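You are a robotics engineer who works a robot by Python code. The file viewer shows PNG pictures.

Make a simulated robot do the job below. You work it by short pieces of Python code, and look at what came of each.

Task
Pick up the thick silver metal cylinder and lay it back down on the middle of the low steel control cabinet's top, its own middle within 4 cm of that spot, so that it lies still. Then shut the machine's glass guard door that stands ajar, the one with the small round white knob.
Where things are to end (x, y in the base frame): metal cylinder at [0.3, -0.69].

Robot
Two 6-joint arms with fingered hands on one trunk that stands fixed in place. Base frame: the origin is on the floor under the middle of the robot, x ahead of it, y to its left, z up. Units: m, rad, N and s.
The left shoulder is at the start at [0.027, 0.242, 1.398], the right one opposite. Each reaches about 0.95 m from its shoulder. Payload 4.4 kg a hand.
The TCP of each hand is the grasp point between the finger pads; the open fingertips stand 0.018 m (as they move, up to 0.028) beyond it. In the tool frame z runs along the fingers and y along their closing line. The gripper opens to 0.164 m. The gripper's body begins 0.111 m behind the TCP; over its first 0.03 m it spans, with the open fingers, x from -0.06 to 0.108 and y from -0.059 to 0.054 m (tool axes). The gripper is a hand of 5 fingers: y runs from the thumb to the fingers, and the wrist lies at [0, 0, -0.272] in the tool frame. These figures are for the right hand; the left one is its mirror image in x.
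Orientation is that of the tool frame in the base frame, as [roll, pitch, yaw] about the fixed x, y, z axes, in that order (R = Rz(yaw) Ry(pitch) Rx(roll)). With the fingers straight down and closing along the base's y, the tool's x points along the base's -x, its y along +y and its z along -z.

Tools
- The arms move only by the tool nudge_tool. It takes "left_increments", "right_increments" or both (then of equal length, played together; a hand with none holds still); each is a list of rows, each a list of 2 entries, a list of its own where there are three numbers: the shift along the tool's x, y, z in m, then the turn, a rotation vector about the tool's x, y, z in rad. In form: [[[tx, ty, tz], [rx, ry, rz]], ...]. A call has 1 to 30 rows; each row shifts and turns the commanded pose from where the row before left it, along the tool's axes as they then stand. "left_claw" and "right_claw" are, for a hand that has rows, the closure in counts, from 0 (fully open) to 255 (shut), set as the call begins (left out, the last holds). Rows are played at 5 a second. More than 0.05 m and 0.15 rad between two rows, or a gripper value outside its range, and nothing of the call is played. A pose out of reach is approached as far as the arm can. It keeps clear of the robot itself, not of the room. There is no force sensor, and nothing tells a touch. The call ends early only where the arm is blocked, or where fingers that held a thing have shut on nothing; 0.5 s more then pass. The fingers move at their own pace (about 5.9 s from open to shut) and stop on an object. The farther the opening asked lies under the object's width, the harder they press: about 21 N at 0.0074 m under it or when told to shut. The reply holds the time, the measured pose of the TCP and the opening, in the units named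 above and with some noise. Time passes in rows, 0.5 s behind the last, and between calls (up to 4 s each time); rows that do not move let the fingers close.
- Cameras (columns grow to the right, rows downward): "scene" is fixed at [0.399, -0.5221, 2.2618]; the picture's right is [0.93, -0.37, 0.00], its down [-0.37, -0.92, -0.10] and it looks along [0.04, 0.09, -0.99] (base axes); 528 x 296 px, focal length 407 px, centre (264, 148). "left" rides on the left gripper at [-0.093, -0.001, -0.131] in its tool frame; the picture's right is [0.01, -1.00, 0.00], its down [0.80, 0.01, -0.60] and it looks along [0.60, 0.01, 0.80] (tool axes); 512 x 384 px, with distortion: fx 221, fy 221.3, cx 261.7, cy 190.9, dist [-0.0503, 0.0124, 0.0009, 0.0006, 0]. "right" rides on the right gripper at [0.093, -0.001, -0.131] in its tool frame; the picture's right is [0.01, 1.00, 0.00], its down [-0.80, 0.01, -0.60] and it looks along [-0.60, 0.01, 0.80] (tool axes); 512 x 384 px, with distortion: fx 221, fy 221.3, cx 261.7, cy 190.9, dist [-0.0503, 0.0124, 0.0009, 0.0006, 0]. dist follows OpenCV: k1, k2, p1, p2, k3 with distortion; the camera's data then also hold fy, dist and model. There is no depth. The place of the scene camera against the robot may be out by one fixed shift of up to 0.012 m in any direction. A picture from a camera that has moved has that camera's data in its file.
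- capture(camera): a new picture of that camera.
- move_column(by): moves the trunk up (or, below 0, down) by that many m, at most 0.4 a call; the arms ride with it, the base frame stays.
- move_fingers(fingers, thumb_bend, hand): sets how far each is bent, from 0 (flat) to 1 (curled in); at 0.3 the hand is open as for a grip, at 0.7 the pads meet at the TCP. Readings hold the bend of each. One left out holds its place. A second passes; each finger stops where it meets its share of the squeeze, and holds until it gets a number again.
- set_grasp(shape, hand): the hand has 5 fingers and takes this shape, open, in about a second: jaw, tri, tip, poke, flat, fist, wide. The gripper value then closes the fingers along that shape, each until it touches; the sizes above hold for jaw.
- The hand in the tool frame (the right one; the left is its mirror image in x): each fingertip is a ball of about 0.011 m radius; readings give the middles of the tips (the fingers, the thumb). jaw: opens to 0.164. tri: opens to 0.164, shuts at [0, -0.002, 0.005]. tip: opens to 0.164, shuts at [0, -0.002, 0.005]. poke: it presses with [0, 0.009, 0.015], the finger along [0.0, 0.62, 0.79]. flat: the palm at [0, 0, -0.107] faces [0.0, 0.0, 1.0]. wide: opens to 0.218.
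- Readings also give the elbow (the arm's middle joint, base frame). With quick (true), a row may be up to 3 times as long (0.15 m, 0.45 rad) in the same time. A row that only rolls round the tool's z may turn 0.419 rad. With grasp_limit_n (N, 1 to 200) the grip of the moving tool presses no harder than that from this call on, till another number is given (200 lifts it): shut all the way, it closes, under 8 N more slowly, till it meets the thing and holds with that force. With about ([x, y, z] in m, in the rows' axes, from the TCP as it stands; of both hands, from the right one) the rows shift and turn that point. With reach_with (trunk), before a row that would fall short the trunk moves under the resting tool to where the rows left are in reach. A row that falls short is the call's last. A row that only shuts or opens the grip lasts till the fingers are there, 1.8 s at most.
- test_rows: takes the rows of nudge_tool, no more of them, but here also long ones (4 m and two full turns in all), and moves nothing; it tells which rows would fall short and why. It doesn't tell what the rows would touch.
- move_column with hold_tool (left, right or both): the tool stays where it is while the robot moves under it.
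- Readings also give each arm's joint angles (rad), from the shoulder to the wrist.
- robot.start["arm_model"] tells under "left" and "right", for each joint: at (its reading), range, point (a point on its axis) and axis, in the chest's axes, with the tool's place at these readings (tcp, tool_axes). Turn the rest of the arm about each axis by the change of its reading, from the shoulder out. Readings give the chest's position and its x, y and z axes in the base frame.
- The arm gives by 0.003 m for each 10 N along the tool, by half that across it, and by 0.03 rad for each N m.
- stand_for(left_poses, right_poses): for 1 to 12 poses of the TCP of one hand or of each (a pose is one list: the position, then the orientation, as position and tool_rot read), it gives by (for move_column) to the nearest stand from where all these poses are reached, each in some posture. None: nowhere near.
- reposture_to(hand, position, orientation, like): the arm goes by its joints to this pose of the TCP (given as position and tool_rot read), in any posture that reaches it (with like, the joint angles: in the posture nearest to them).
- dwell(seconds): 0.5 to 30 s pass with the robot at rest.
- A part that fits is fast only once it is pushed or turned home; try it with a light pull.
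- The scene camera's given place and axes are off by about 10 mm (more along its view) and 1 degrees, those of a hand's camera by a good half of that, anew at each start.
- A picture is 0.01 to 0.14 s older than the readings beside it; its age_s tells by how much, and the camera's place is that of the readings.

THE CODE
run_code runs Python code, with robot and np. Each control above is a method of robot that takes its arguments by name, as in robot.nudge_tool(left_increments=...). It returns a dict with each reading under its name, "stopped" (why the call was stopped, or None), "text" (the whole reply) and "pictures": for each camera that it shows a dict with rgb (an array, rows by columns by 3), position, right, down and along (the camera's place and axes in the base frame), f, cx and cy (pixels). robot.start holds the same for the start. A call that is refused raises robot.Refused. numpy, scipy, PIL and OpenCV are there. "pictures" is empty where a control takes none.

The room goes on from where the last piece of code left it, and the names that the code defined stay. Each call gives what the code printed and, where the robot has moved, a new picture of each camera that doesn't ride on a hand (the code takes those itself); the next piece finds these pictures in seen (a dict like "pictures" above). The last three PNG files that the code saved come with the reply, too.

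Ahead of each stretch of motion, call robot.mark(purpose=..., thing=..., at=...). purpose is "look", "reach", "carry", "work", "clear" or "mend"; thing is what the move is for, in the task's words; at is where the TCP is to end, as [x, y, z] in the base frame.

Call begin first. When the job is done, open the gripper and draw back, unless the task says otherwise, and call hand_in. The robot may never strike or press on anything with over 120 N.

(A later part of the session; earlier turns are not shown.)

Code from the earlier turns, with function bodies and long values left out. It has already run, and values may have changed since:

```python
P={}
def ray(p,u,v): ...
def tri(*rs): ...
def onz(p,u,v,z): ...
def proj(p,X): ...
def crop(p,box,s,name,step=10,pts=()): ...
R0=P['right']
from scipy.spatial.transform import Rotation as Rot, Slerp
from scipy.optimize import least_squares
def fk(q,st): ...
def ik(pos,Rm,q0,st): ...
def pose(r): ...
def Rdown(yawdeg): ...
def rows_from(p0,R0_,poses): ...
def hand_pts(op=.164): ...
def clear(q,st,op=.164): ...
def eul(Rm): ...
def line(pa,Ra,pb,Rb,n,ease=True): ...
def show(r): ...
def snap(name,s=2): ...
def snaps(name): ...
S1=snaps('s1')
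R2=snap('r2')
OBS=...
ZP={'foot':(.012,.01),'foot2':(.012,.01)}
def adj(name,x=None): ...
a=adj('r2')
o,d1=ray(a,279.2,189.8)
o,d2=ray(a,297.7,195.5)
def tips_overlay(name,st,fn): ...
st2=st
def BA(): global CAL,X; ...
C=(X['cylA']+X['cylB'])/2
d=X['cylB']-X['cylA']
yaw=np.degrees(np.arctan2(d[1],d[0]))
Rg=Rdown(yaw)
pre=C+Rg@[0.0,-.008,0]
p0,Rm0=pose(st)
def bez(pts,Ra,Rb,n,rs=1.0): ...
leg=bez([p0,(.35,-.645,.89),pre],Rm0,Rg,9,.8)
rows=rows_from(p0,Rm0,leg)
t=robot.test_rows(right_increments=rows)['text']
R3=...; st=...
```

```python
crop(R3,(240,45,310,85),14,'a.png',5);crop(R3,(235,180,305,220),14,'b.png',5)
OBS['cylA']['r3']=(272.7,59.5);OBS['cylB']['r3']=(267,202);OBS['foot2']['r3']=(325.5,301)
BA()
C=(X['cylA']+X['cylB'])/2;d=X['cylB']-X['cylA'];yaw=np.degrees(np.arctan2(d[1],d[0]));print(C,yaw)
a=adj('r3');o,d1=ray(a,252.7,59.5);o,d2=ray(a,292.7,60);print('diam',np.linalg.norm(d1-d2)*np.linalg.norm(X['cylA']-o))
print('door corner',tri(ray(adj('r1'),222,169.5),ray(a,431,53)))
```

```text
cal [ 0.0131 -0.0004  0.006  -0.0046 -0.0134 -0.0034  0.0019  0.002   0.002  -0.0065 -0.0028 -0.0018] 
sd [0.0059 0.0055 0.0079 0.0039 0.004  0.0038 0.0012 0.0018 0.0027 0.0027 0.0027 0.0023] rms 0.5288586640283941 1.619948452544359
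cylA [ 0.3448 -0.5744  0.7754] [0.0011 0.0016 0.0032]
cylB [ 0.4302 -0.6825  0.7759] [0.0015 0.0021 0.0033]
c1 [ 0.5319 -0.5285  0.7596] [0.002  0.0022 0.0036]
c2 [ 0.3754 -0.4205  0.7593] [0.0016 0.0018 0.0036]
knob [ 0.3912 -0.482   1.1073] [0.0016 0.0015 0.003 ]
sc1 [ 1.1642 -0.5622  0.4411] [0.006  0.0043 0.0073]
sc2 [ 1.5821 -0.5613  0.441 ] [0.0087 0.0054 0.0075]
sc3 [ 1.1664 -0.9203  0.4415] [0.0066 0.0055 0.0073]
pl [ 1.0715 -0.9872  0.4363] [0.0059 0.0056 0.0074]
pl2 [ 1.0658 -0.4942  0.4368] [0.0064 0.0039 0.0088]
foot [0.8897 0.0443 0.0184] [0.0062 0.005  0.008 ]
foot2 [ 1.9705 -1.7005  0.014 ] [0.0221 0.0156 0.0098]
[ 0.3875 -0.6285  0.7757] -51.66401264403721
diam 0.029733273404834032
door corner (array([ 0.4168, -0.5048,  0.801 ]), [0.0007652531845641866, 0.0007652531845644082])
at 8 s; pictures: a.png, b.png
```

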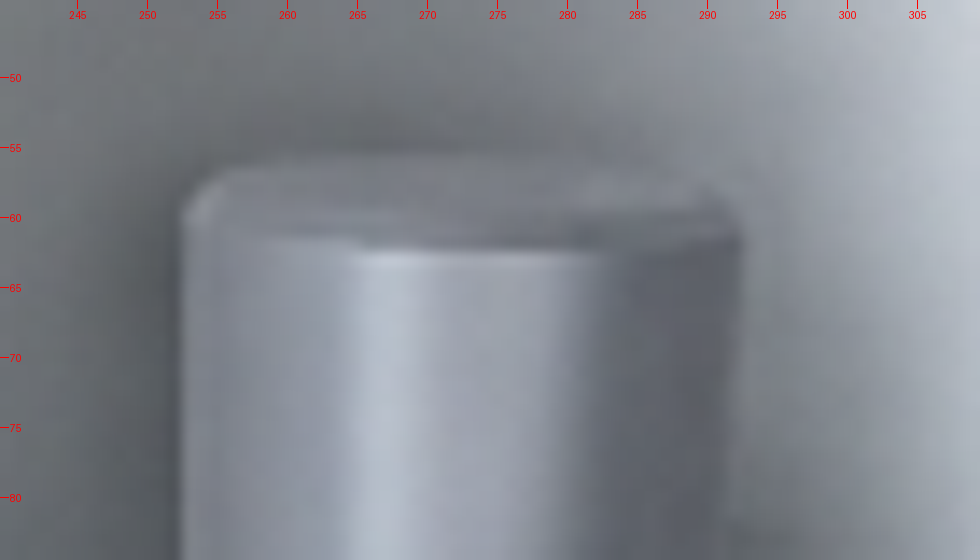

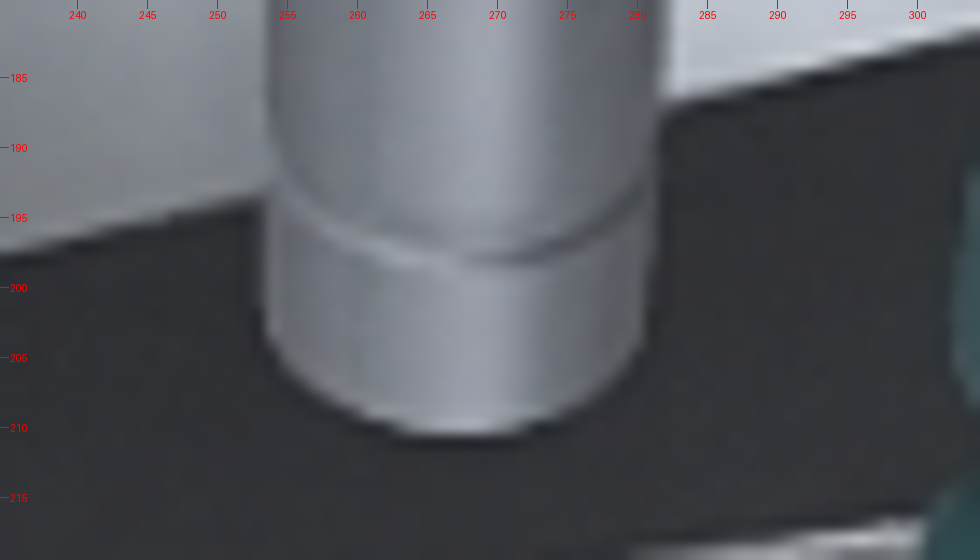

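```python
p0,Rm0=np.array([.3832,-.6362,.8319]),Rg
G=C+Rg@[0,.001,0];G[2]=.7808
r=robot.nudge_tool(right_increments=rows_from(p0,Rm0,bez([p0,(G[0],G[1],.80),G],Rm0,Rg,4)));show(r);print(G)
R4=snap('r4')
if r['stopped'] is None and abs(r['right_position'][2]-G[2])<.002:
    r=robot.nudge_tool(right_increments=[[[0,0,0],[0,0,0]]],right_claw=255);show(r)
    R5=snap('r5')
st=r
```

```text
t 8.8 None
{'right_position': [0.3899, -0.6287, 0.7817], 'right_tool_rot': [3.14, -0.005, 2.244], 'right_opening': 0.0674, 'right_shape': 'jaw', 'right_bend': [0.53, 0.54], 'right_fingertips': [[0.043, 0.0453, 0.0072], [0.0147, 0.0446, 0.0071], [-0.0137, 0.0454, 0.0071], [-0.043, 0.045, 0.0069], [0.0005, -0.0473, 0.0046]], 'right_joint angles': [0.164, 0.799, 0.0, 0.984, -2.314, 1.318, 2.094], 'right_elbow': [0.1021, -0.4946, 1.1613], "right joints allow a turn about the tool's z of": [0.873, -5.061], 'chest position': [0.0058, -0.0016, 1.3967], 'chest axes': [[1.0, 0.0, -0.0055], [0.0, 1.0, 0.0009], [0.0055, -0.0009, 1.0]]}
[ 0.3883 -0.6278  0.7808]
t 11.3 None
{'right_position': [0.3901, -0.6282, 0.7849], 'right_tool_rot': [-3.141, -0.002, 2.244], 'right_opening': 0.0211, 'right_shape': 'jaw', 'right_bend': [0.66, 0.64], 'right_fingertips': [[0.0429, 0.0188, 0.0062], [0.0142, 0.0193, 0.0061], [-0.0139, 0.0192, 0.006], [-0.0428, 0.0187, 0.0065], [-0.0007, -0.024, 0.0019]], 'right_joint angles': [0.164, 0.801, 0.0, 0.988, -2.314, 1.319, 2.096], 'right_elbow': [0.1054, -0.4964, 1.1598], "right joints allow a turn about the tool's z of": [0.873, -5.061], 'chest position': [0.0047, -0.0009, 1.3965], 'chest axes': [[1.0, 0.0, -0.005], [0.0, 1.0, 0.0004], [0.005, -0.0004, 1.0]]}
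at 11 s; pictures: scene, r4.png, r5.png
```

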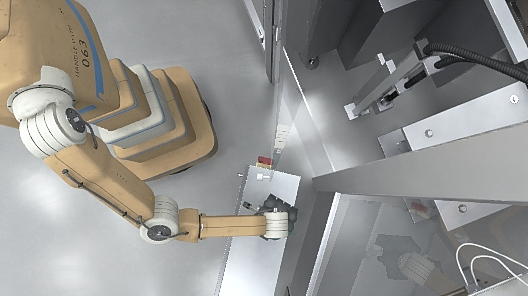

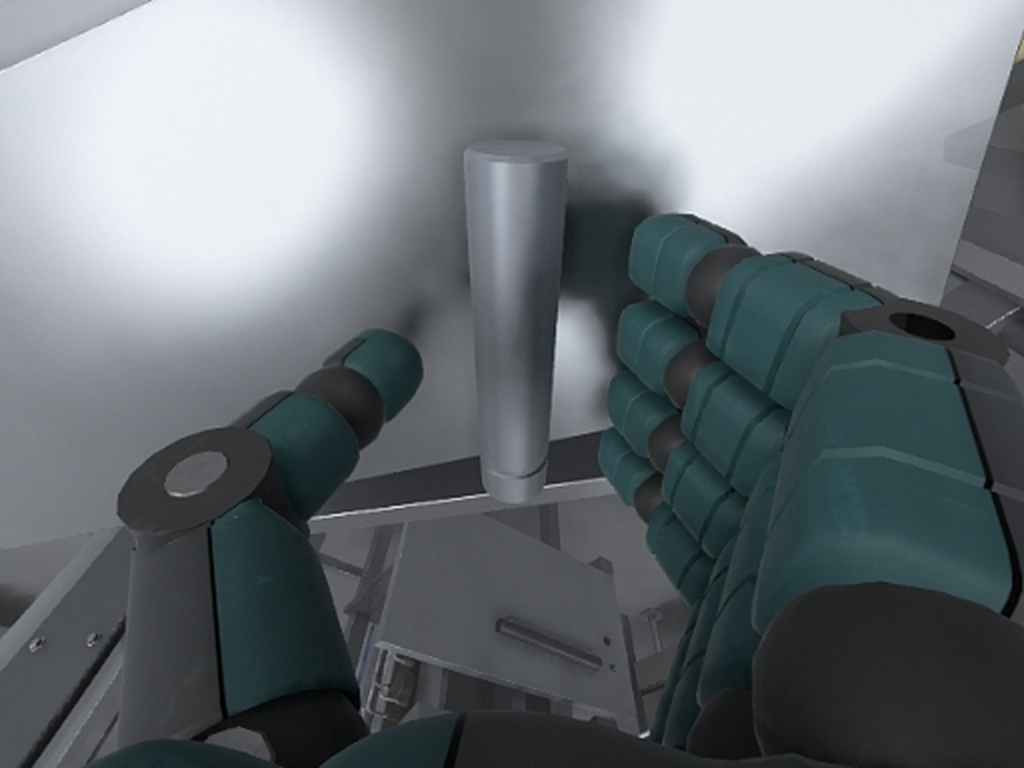

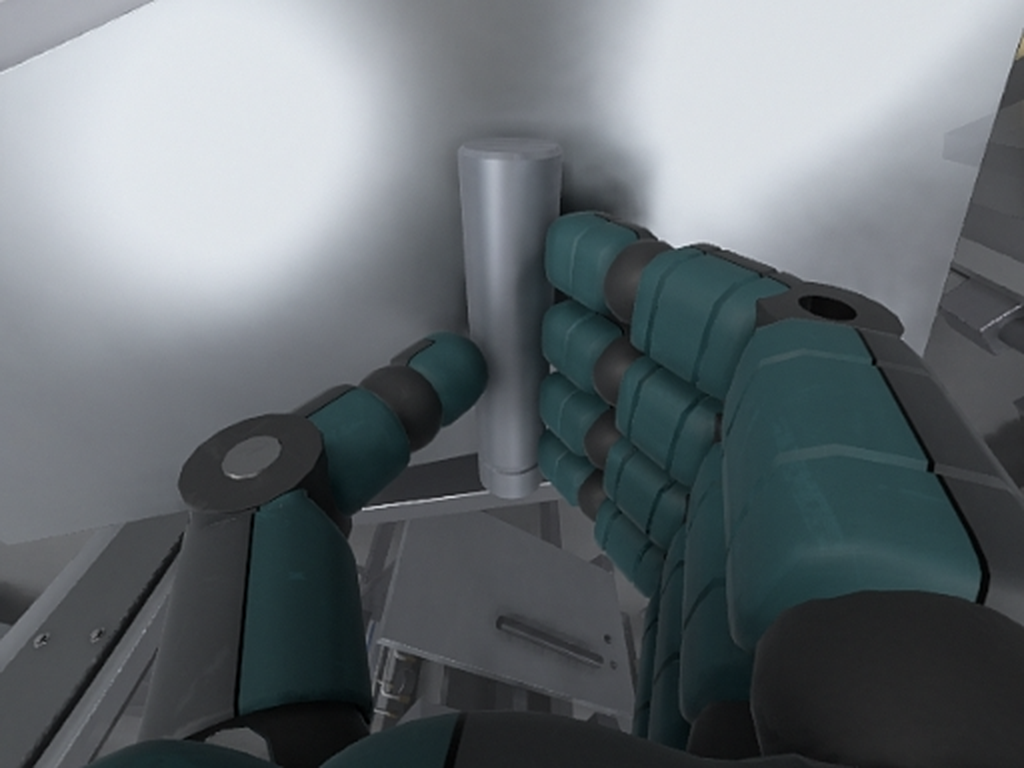

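```python
crop(R4,(222,60,292,100),14,'a.png',5);crop(R4,(222,220,292,260),14,'b.png',5)
tips_overlay('r5',st,'c.png')
def edges(p,v,u0,u1):
    g=p['rgb'][v-1:v+2].astype(float).mean((0,2));dg=np.abs(np.diff(g));out=[]
    for u in(u0,u1):
        k=u-3+np.argmax(dg[u-3:u+3]);w=dg[k-1:k+2];out.append(k+.5+(w[2]-w[0])/w.sum())
    return np.round(out,2),round(out[1]-out[0],2)
for v in(62,64,66):print(edges(R3,v,253,292))
for v in(78,80,82):print(edges(R4,v,232,284))
for v in(76,78,80):print(edges(R5,v,229,281))
OBS['cylA']['r4']=(257.8,75.5);OBS['cylB']['r4']=(256.5,240)
BA()
print(R3['position'],R4['position'],R5['position'])
```

```text
(array([252.7 , 292.72]), np.float64(40.02))
(array([252.62, 292.55]), np.float64(39.93))
(array([252.57, 292.46]), np.float64(39.89))
(array([231.63, 284.44]), np.float64(52.81))
(array([231.61, 283.59]), np.float64(51.98))
(array([231.54, 283.36]), np.float64(51.82))
(array([228.4 , 281.56]), np.float64(53.16))
(array([228.41, 280.4 ]), np.float64(51.99))
(array([228.55, 279.69]), np.float64(51.15))
cal [ 0.012  -0.0011  0.0056 -0.0052 -0.0126 -0.0012  0.0026  0.002   0.0015 -0.007  -0.0049 -0.001 ] 
sd [0.0058 0.0054 0.0078 0.0038 0.0039 0.0037 0.0012 0.0017 0.0026 0.0024 0.0025 0.0022] rms 0.5844576682473229 1.52665721036333
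cylA [ 0.3443 -0.5743  0.7769] [0.0011 0.0016 0.0031]
cylB [ 0.4292 -0.6824  0.7776] [0.0014 0.002  0.0031]
c1 [ 0.5313 -0.5289  0.7608] [0.002  0.0021 0.0035]
c2 [ 0.3752 -0.4207  0.7606] [0.0016 0.0018 0.0036]
knob [ 0.391  -0.4819  1.1079] [0.0015 0.0015 0.003 ]
sc1 [ 1.1639 -0.5643  0.4421] [0.006  0.0042 0.0071]
sc2 [ 1.5818 -0.5643  0.442 ] [0.0087 0.0052 0.0073]
sc3 [ 1.1653 -0.9224  0.4424] [0.0066 0.0055 0.0071]
pl [ 1.0703 -0.9891  0.4375] [0.0059 0.0056 0.0072]
pl2 [ 1.0655 -0.4961  0.4378] [0.0064 0.0038 0.0087]
foot [0.8911 0.0426 0.0175] [0.006 0.005 0.008]
foot2 [ 1.9708 -1.7065  0.0137] [0.0215 0.0151 0.0098]
[ 0.3237 -0.5636  0.964 ] [ 0.3286 -0.5553  0.9141] [ 0.3301 -0.5552  0.915 ]
at 11 s; pictures: a.png, b.png, c.png
```

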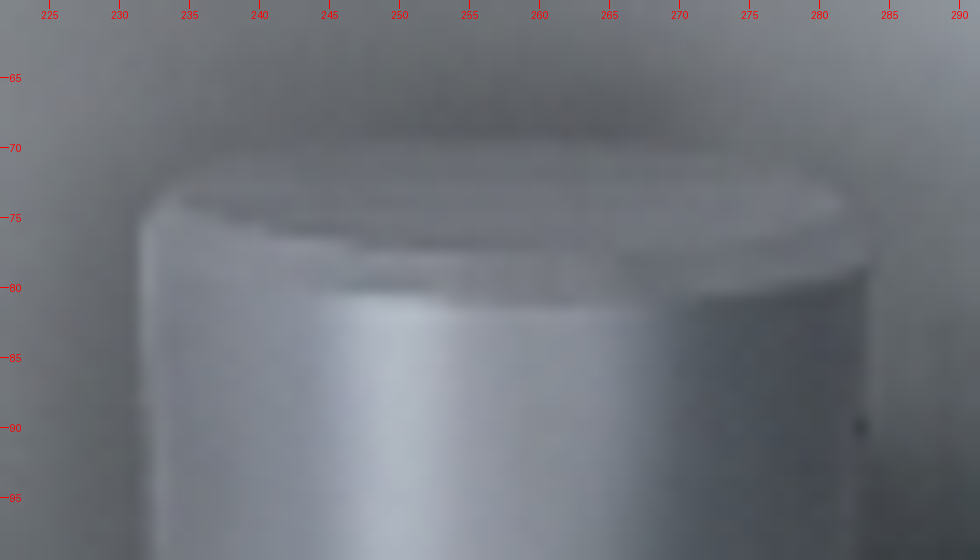

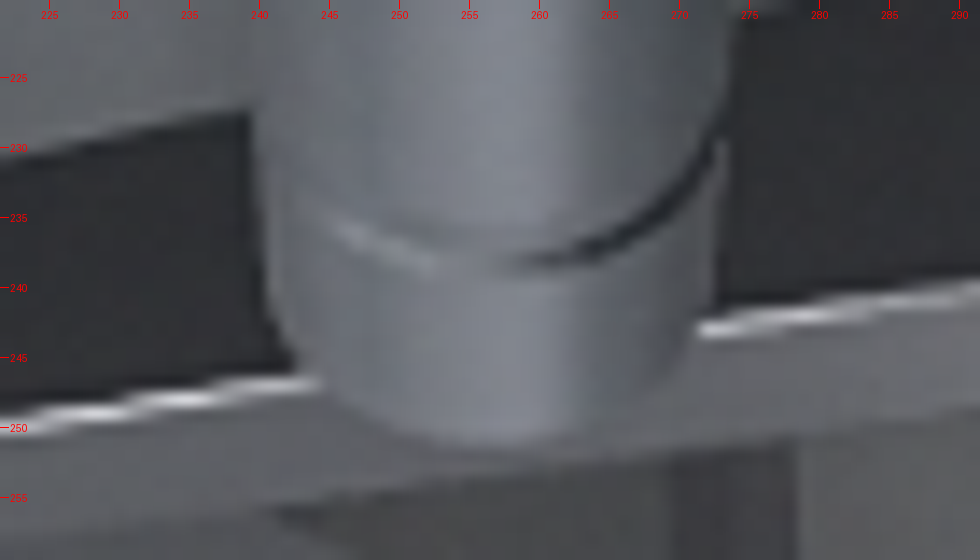

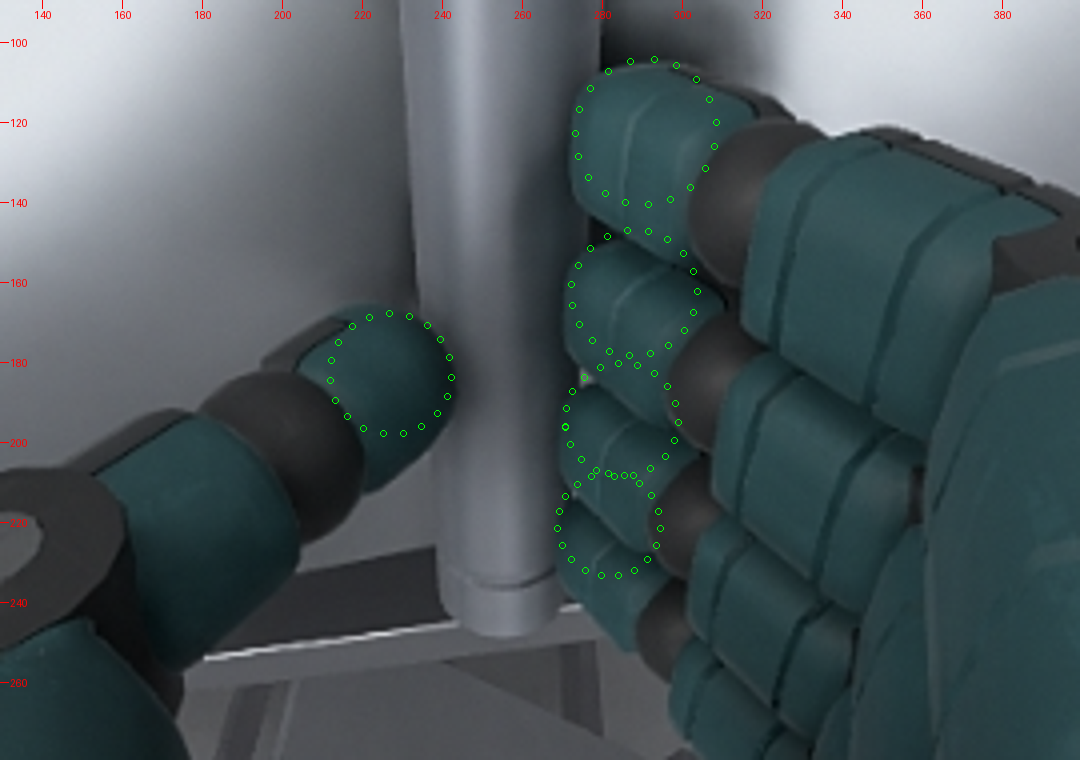

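```python
def enh(p,lo,hi): return {'rgb':np.clip((p['rgb'].astype(float)-lo)/(hi-lo)*255,0,255).astype(np.uint8)}
crop(enh(R4,20,170),(160,70,350,220),6,'a.png')
crop(enh(R3,60,220),(160,40,350,220),6,'b.png')
for cams in(['right','r1'],['right','r2'],['r1','r2'],['r2','r3'],['r2','r4'],['r1','r4'],['right','r4'],['r3','r4']):
    print(cams,[tri(*[ray(P[c],*OBS[n][c]) for c in cams])[0] for n in('cylA','cylB') if all(c in OBS[n] for c in cams)])
def edge1(p,v,u0):
    g=p['rgb'][v-1:v+2].astype(float).mean((0,2));dg=np.abs(np.diff(g));k=u0-5+np.argmax(dg[u0-5:u0+5]);w=dg[k-1:k+2];return k+.5+(w[2]-w[0])/w.sum()
for z in(.745,.75,.755,.76):
    c1=X['c1'][:2];n=np.array([.57,.82])
    print(z,[[round(float((onz(adj(nm),edge1(P[nm],v,u),v,z)[:2]-c1)@n),4) for v,u in L] for nm,L in [('r3',[(35,461),(100,449)]),('r4',[(50,498),(110,482)]),('right',[(115,230)]),('r1',[(185,235)])]])
```

```text
['right', 'r1'] [array([ 0.3382, -0.574 ,  0.7755])]
['right', 'r2'] [array([ 0.3381, -0.5722,  0.7778]), array([ 0.4239, -0.6801,  0.7781])]
['r1', 'r2'] [array([ 0.3357, -0.57  ,  0.782 ])]
['r2', 'r3'] [array([ 0.3414, -0.5724,  0.7731]), array([ 0.4258, -0.6794,  0.7763])]
['r2', 'r4'] [array([ 0.3408, -0.5728,  0.7736]), array([ 0.4223, -0.677 ,  0.7804])]
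['r1', 'r4'] [array([ 0.3398, -0.574 ,  0.7736])]
['right', 'r4'] [array([ 0.3385, -0.5719,  0.7844]), array([ 0.4241, -0.6812,  0.7778])]
['r3', 'r4'] [array([ 0.3398, -0.5715,  0.7876]), array([ 0.4217, -0.6756,  0.7828])]
0.745 [[0.0124, 0.0123], [0.014, 0.0139], [0.0018], [0.0027]]
0.75 [[0.0088, 0.0087], [0.0096, 0.0095], [0.0014], [0.002]]
0.755 [[0.0052, 0.0052], [0.0052, 0.0051], [0.0011], [0.0012]]
0.76 [[0.0016, 0.0016], [0.0008, 0.0007], [0.0007], [0.0005]]
at 11 s; pictures: a.png, b.png
```

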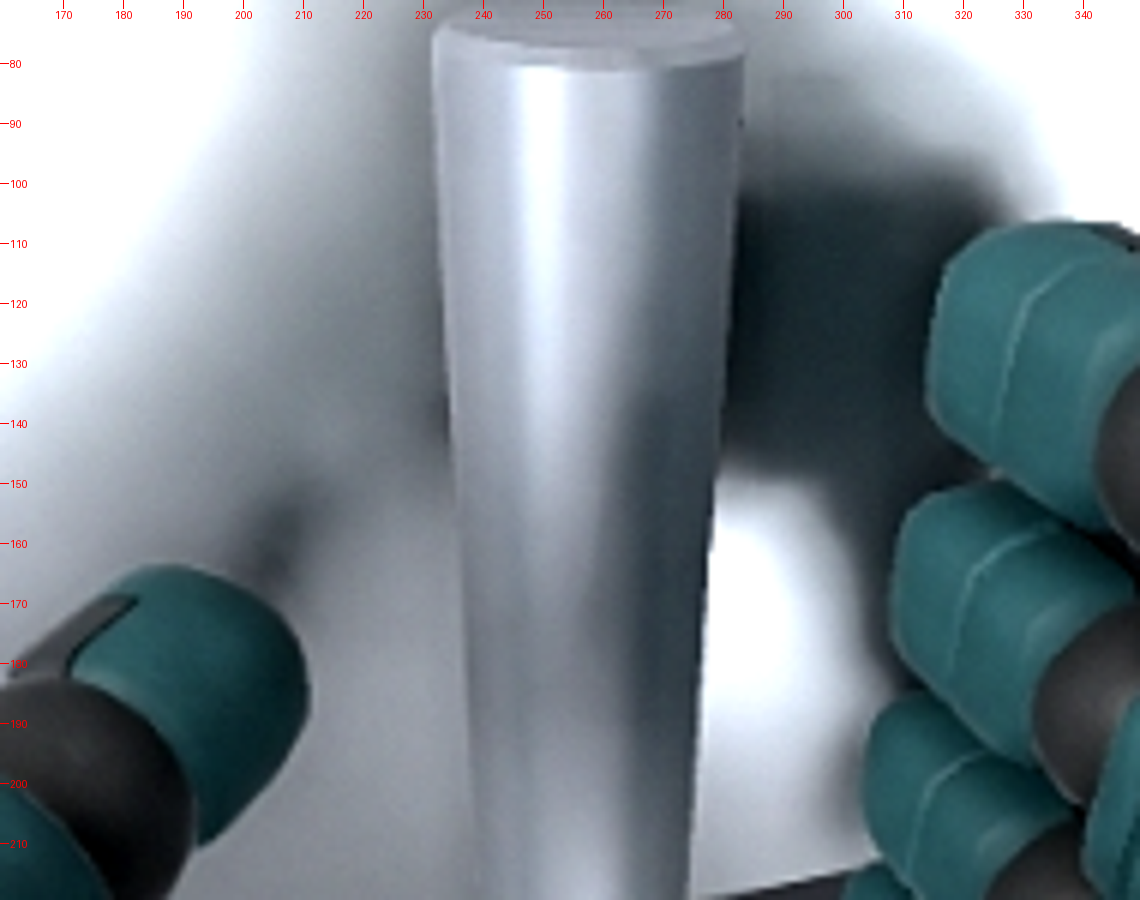

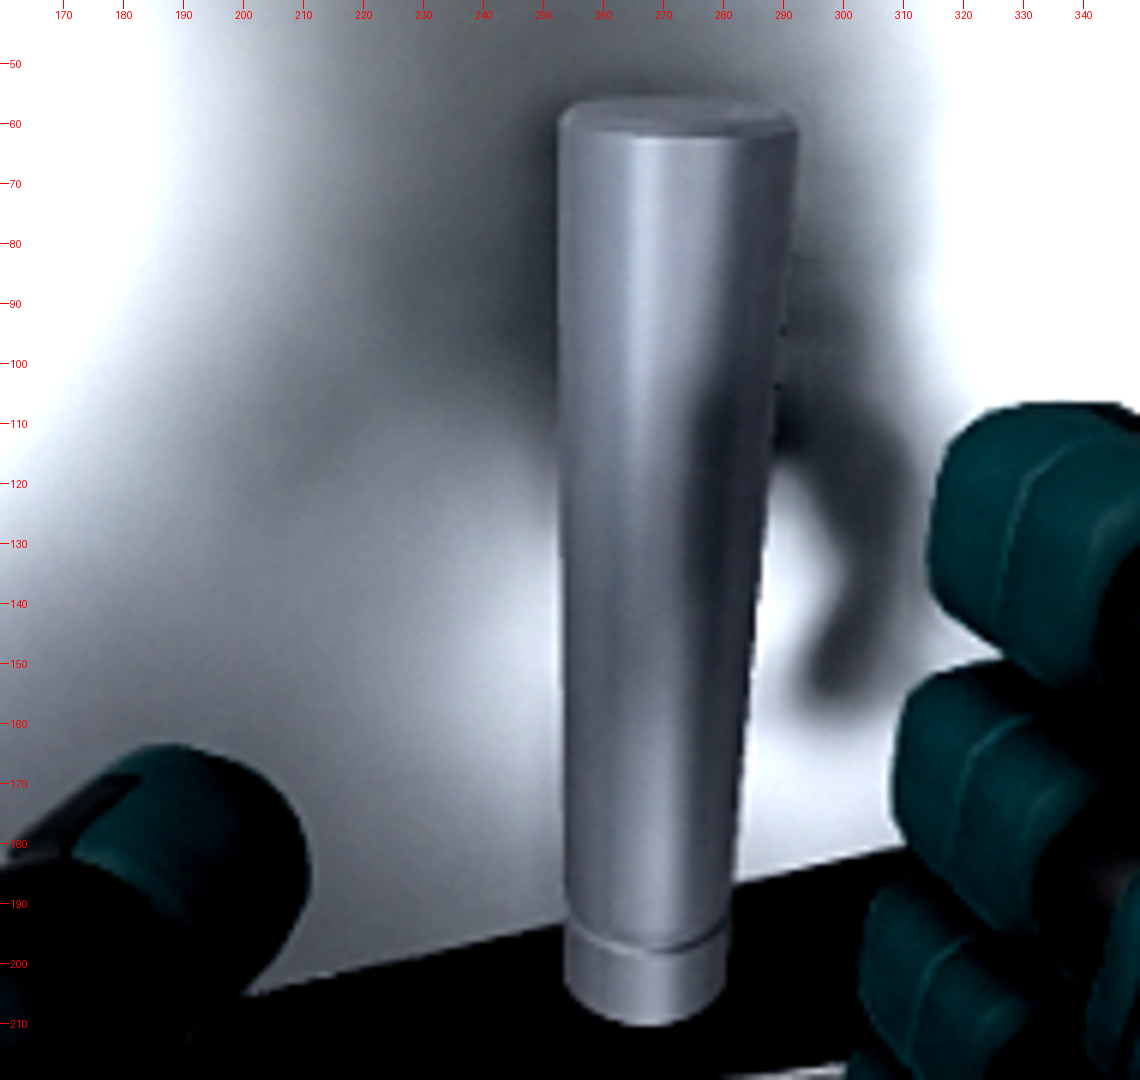

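```python
robot.mark(purpose='mend',thing='thick silver metal cylinder',at=[.39,-.629,.773])
Z=[[0,0,0],[0,0,0]]
r=robot.nudge_tool(right_increments=[Z,Z,[[0,0,.004],[0,0,0]],[[0,0,.0045],[0,0,0]]],right_claw=192);show(r)
R6=snap('r6')
r=robot.nudge_tool(right_increments=[Z],right_claw=255);show(r);st=r
R7=snap('r7')
```

```text
t 13.2 None
{'right_position': [0.388, -0.6283, 0.7733], 'right_tool_rot': [-3.141, -0.005, 2.244], 'right_opening': 0.0408, 'right_shape': 'jaw', 'right_bend': [0.6, 0.6], 'right_fingertips': [[0.0436, 0.0313, 0.0068], [0.0133, 0.0309, 0.0068], [-0.0147, 0.0304, 0.0073], [-0.0427, 0.0305, 0.0064], [0.0006, -0.0354, 0.003]], 'right_joint angles': [0.173, 0.785, 0.0, 0.951, -2.323, 1.297, 2.079], 'right_elbow': [0.1091, -0.4889, 1.1588], "right joints allow a turn about the tool's z of": [0.873, -5.061], 'chest position': [0.0055, -0.001, 1.3955], 'chest axes': [[1.0, 0.0, -0.0054], [0.0, 1.0, 0.0009], [0.0054, -0.0009, 1.0]]}
t 14.7 None
{'right_position': [0.3878, -0.6285, 0.7723], 'right_tool_rot': [-3.141, -0.005, 2.241], 'right_opening': 0.0263, 'right_shape': 'jaw', 'right_bend': [0.65, 0.63], 'right_fingertips': [[0.0435, 0.0219, 0.0066], [0.0141, 0.0221, 0.007], [-0.0135, 0.0223, 0.0069], [-0.0432, 0.0218, 0.0076], [0.0, -0.0282, 0.0034]], 'right_joint angles': [0.175, 0.785, 0.0, 0.951, -2.325, 1.295, 2.079], 'right_elbow': [0.1084, -0.4903, 1.1548], "right joints allow a turn about the tool's z of": [0.873, -5.061], 'chest position': [0.0056, -0.0012, 1.3955], 'chest axes': [[1.0, 0.0, -0.0055], [0.0, 1.0, 0.001], [0.0055, -0.001, 1.0]]}
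at 15 s; pictures: scene, r6.png, r7.png
```

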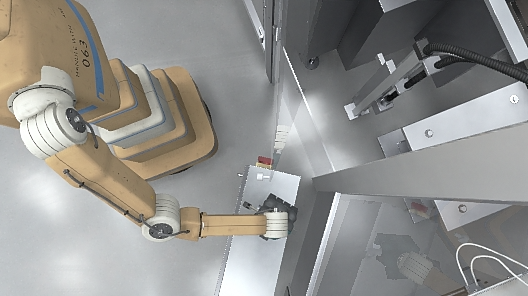

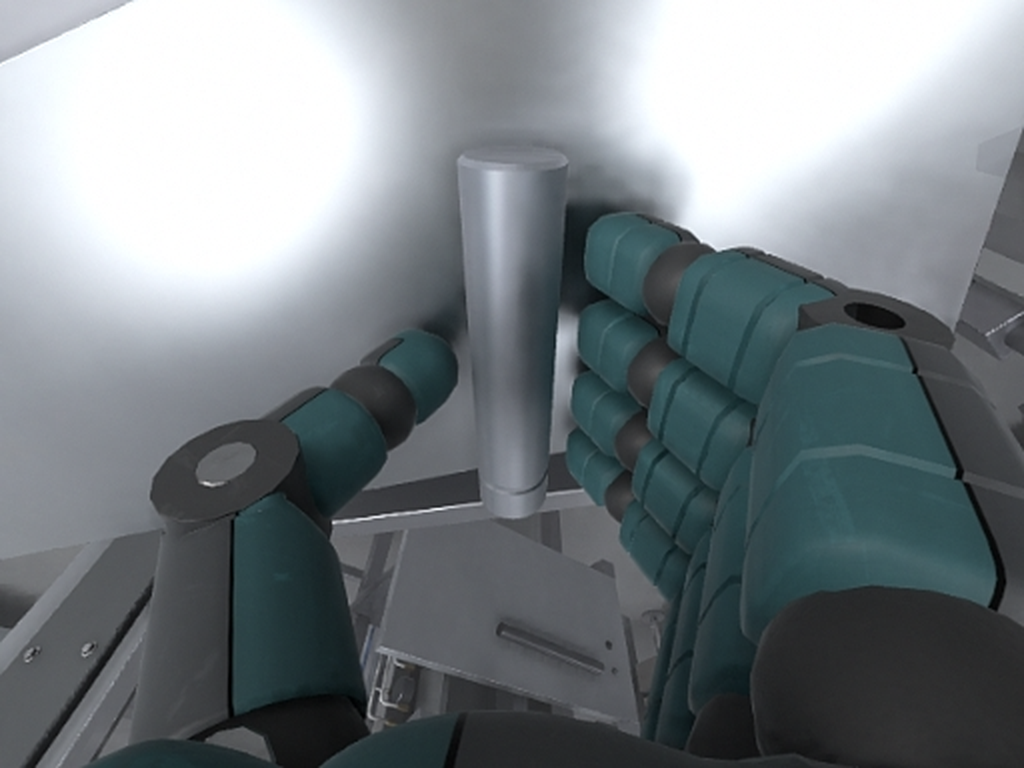

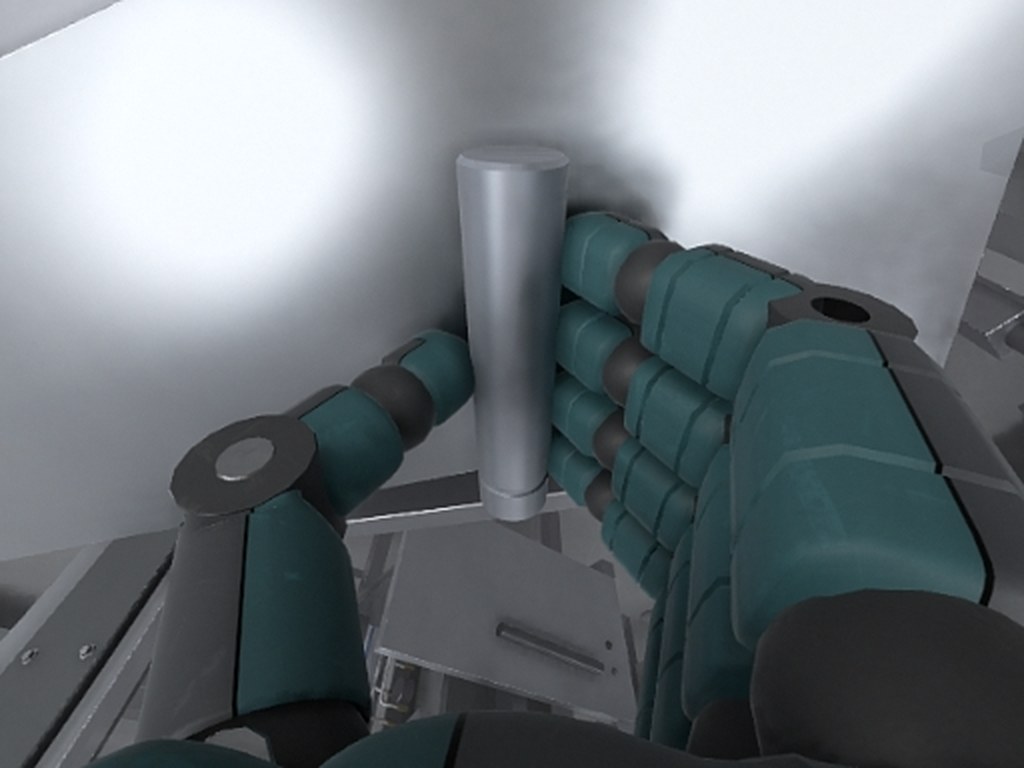

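```python
T=np.array([.3024,-.688,.773])
robot.mark(purpose='carry',thing='thick silver metal cylinder',at=T.tolist())
p0=np.array([.3883,-.6284,.773])
pts=[p0,p0+[0,0,.10],T+[0,0,.11],T+[0,0,.02]]
leg=bez(pts,Rg,Rg,12);print(np.array([p for p,_ in leg]))
rows=rows_from(p0,Rg,leg);t=robot.test_rows(right_increments=rows)['text'];print(t)
if 'every row' in t:
    r=robot.nudge_tool(right_increments=rows);show(r);st=r
    R8=snap('r8')
```

```text
[[ 0.3878 -0.6288  0.786 ]
 [ 0.3854 -0.6304  0.803 ]
 [ 0.3799 -0.6342  0.8209]
 [ 0.3709 -0.6404  0.8369]
 [ 0.359  -0.6487  0.8485]
 [ 0.3453 -0.6582  0.8543]
 [ 0.3317 -0.6677  0.8534]
 [ 0.3198 -0.676   0.8462]
 [ 0.3108 -0.6822  0.8341]
 [ 0.3053 -0.686   0.8193]
 [ 0.3029 -0.6876  0.8046]
 [ 0.3024 -0.688   0.793 ]]
every row is in reach
right fingertips at the last pose, as now bent (base frame): [[0.293, -0.64, 0.785], [0.311, -0.663, 0.785], [0.328, -0.685, 0.785], [0.346, -0.707, 0.785], [0.28, -0.705, 0.789]]
t 17.6 None
{'right_position': [0.3028, -0.6858, 0.7933], 'right_tool_rot': [3.141, -0.003, 2.243], 'right_opening': 0.0263, 'right_shape': 'jaw', 'right_bend': [0.65, 0.63], 'right_fingertips': [[0.0435, 0.0219, 0.0066], [0.0141, 0.0221, 0.007], [-0.0135, 0.0223, 0.0069], [-0.0432, 0.0218, 0.0076], [0.0, -0.0282, 0.0034]], 'right_joint angles': [-0.044, 0.946, 0.0, 1.056, -2.108, 1.239, 2.019], 'right_elbow': [0.0375, -0.5311, 1.191], "right joints allow a turn about the tool's z of": [0.873, -4.887], 'chest position': [0.0046, -0.0017, 1.3965], 'chest axes': [[1.0, 0.0, -0.0049], [0.0, 1.0, 0.0016], [0.0049, -0.0016, 1.0]]}
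at 18 s; pictures: scene, r8.png
```

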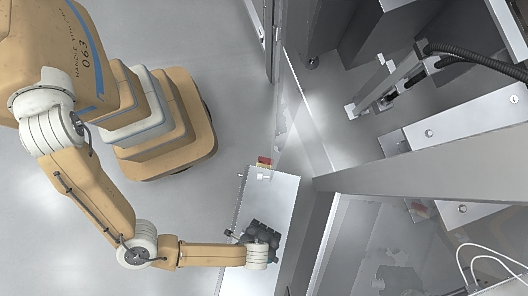

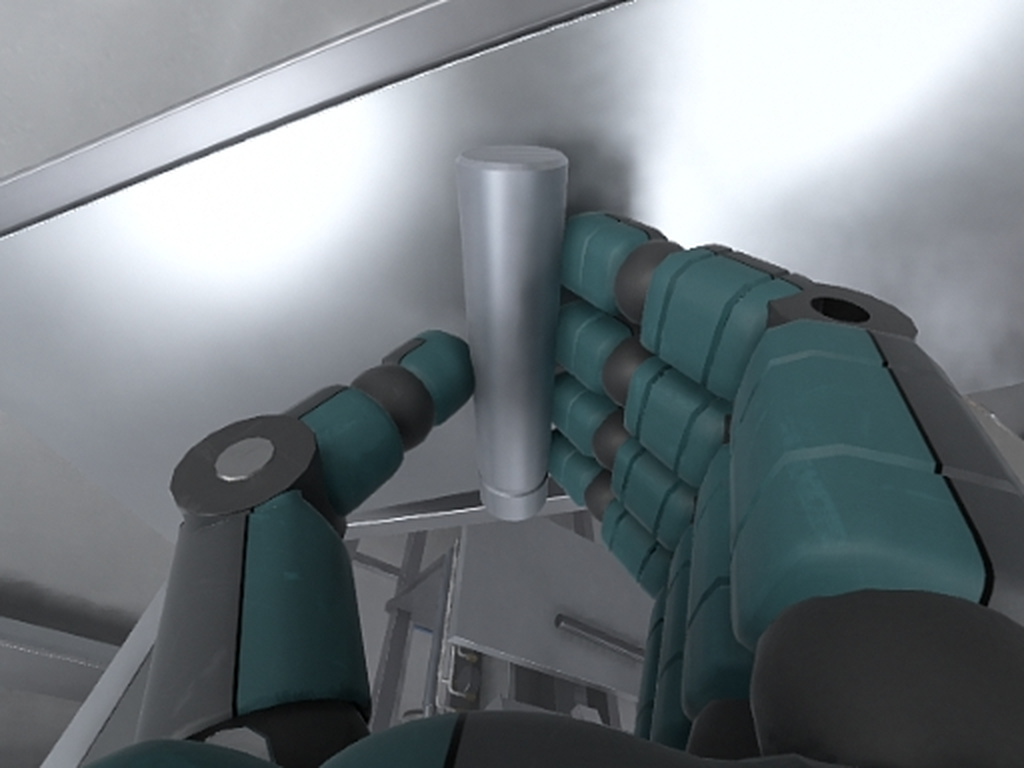

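```python
r=robot.nudge_tool(right_increments=[[[0,0,d],[0,0,0]] for d in(.009,.007,.0035,.0017)]);show(r)
robot.mark(purpose='clear',thing='thick silver metal cylinder',at=[.3024,-.688,.772])
r=robot.nudge_tool(right_increments=[Z],right_claw=160);show(r);st=r
R9=snap('r9')
```

```text
t 18.8 None
{'right_position': [0.3018, -0.687, 0.7719], 'right_tool_rot': [-3.141, -0.003, 2.243], 'right_opening': 0.0263, 'right_shape': 'jaw', 'right_bend': [0.65, 0.63], 'right_fingertips': [[0.0435, 0.0219, 0.0066], [0.0141, 0.0221, 0.007], [-0.0135, 0.0223, 0.0069], [-0.0432, 0.0218, 0.0076], [0.0, -0.0282, 0.0034]], 'right_joint angles': [-0.007, 0.906, 0.0, 0.972, -2.138, 1.208, 1.972], 'right_elbow': [0.0513, -0.5228, 1.1782], "right joints allow a turn about the tool's z of": [1.047, -4.887], 'chest position': [0.0044, -0.0013, 1.3965], 'chest axes': [[1.0, 0.0, -0.0048], [0.0, 1.0, 0.0013], [0.0048, -0.0013, 1.0]]}
t 20.5 None
{'right_position': [0.3024, -0.6871, 0.7717], 'right_tool_rot': [3.141, -0.001, 2.243], 'right_opening': 0.0704, 'right_shape': 'jaw', 'right_bend': [0.54, 0.51], 'right_fingertips': [[0.0432, 0.0431, 0.0075], [0.0135, 0.0432, 0.0069], [-0.0137, 0.0431, 0.007], [-0.0432, 0.0423, 0.0071], [-0.0006, -0.0534, 0.0028]], 'right_joint angles': [-0.005, 0.904, 0.0, 0.969, -2.14, 1.206, 1.972], 'right_elbow': [0.0492, -0.52, 1.1825], "right joints allow a turn about the tool's z of": [1.047, -4.887], 'chest position': [0.0046, -0.0023, 1.3955], 'chest axes': [[1.0, 0.0, -0.0047], [0.0, 1.0, 0.0011], [0.0047, -0.0011, 1.0]]}
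at 21 s; pictures: scene, r9.png
```

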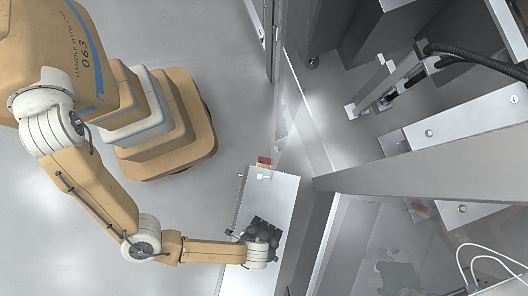

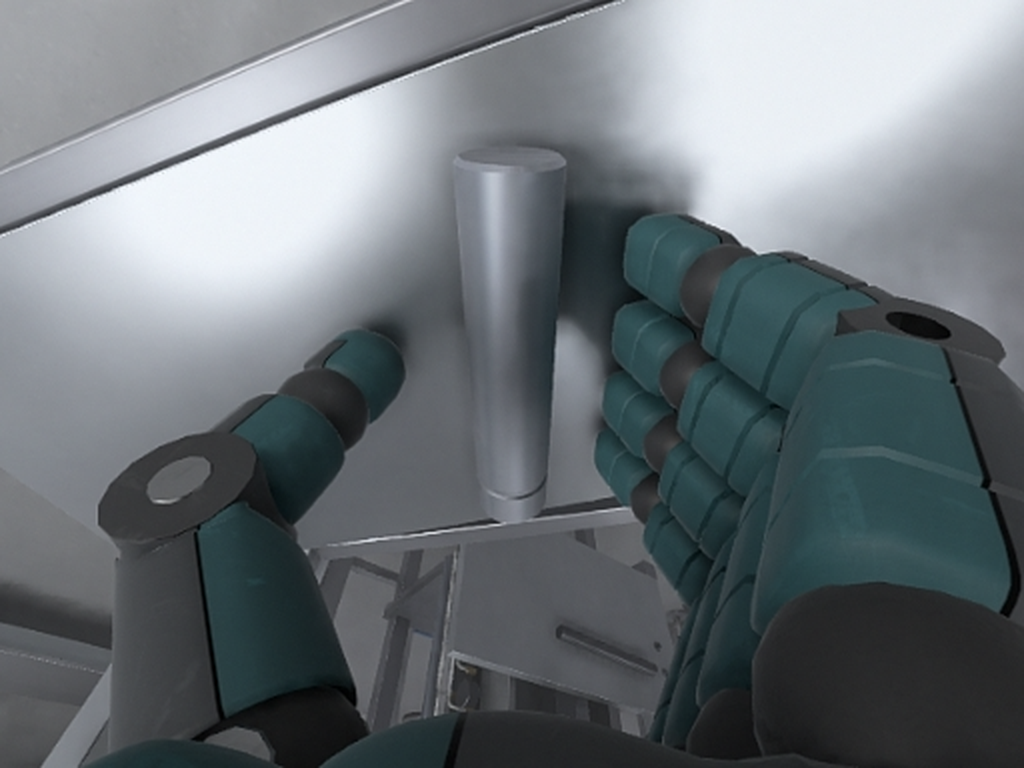

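```python
a0=adj('right');a1=adj('r1');sa=adj('scene')
print('door bottom',[onz(a0,u,v,.80) for u,v in[(270,112),(330,141),(375,163)]])
print('knob',onz(sa,256.5,175.5,1.107),onz(sa,269.3,176.5,1.107))
for z in(.5,.6,.7,.75,.8): print(z,'sill scene',onz(sa,282,94,z),onz(sa,314,176,z),onz(sa,283,46,z),onz(sa,334,170,z),'hand',onz(a0,260,112,z),onz(a0,330,112,z))
for z in(0,.5,.8): print(z,'post',onz(sa,311.5,178,z),onz(sa,317,191,z),'hingepost',onz(sa,271,83,z))
print('post dirs',onz(sa,527,122,1.8),onz(sa,527,203,1.8))
print('post edges r1',onz(a1,232,220,.8),onz(a1,222,300,1.0),onz(a1,207,220,.8),a1['position'])
print('post edges r0',onz(a0,222,148,.8),onz(a0,187,258,1.0),onz(a0,197,152,.8),a0['position'])
crop(enh(S1,70,230),(230,0,400,220),5,'a.png')
crop(enh(R0,90,190),(170,70,400,230),5,'b.png')
```

```text
door bottom [array([ 0.4725, -0.3928,  0.8   ]), array([ 0.5516, -0.2198,  0.8   ]), array([ 0.6204, -0.0677,  0.8   ])]
knob [ 0.3899 -0.4813  1.107 ] [ 0.4225 -0.4973  1.107 ]
0.5 sill scene [ 0.6142 -0.1671  0.5   ] [ 0.6083 -0.5516  0.5   ] [0.6992 0.0327 0.5   ] [ 0.6981 -0.5594  0.5   ] hand [ 0.5668 -0.4218  0.5   ] [ 0.5622 -0.1436  0.5   ]
0.6 sill scene [ 0.6027 -0.1875  0.6   ] [ 0.597  -0.5501  0.6   ] [0.6828 0.001  0.6   ] [ 0.6817 -0.5575  0.6   ] hand [ 0.5355 -0.4209  0.6   ] [ 0.5314 -0.1742  0.6   ]
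0.7 sill scene [ 0.5911 -0.2079  0.7   ] [ 0.5858 -0.5486  0.7   ] [ 0.6664 -0.0308  0.7   ] [ 0.6653 -0.5555  0.7   ] hand [ 0.5041 -0.42    0.7   ] [ 0.5006 -0.2048  0.7   ]
0.75 sill scene [ 0.5853 -0.2181  0.75  ] [ 0.5802 -0.5478  0.75  ] [ 0.6582 -0.0467  0.75  ] [ 0.6572 -0.5545  0.75  ] hand [ 0.4885 -0.4195  0.75  ] [ 0.4852 -0.22    0.75  ]
0.8 sill scene [ 0.5795 -0.2282  0.8   ] [ 0.5745 -0.547   0.8   ] [ 0.65   -0.0625  0.8   ] [ 0.649  -0.5536  0.8   ] hand [ 0.4728 -0.419   0.8   ] [ 0.4698 -0.2353  0.8   ]
0 post [ 0.6475 -0.5642  0.    ] [ 0.6486 -0.6415  0.    ] hingepost [0.638  0.0167 0.    ]
0.5 post [ 0.595  -0.5556  0.5   ] [ 0.5959 -0.6157  0.5   ] hingepost [ 0.5876 -0.1033  0.5   ]
0.8 post [ 0.5636 -0.5503  0.8   ] [ 0.5642 -0.6002  0.8   ] hingepost [ 0.5574 -0.1754  0.8   ]
post dirs [ 0.7076 -0.5641  1.8   ] [ 0.6691 -0.6461  1.8   ]
post edges r1 [ 0.5686 -0.5263  0.8   ] [ 0.5889 -0.5299  1.    ] [ 0.5562 -0.5906  0.8   ] [ 0.1859 -0.3692  1.2111]
post edges r0 [ 0.5776 -0.5286  0.8   ] [ 0.8243 -0.6244  1.    ] [ 0.591  -0.6038  0.8   ] [ 0.29   -0.4136  1.3832]
at 21 s; pictures: a.png, b.png
```

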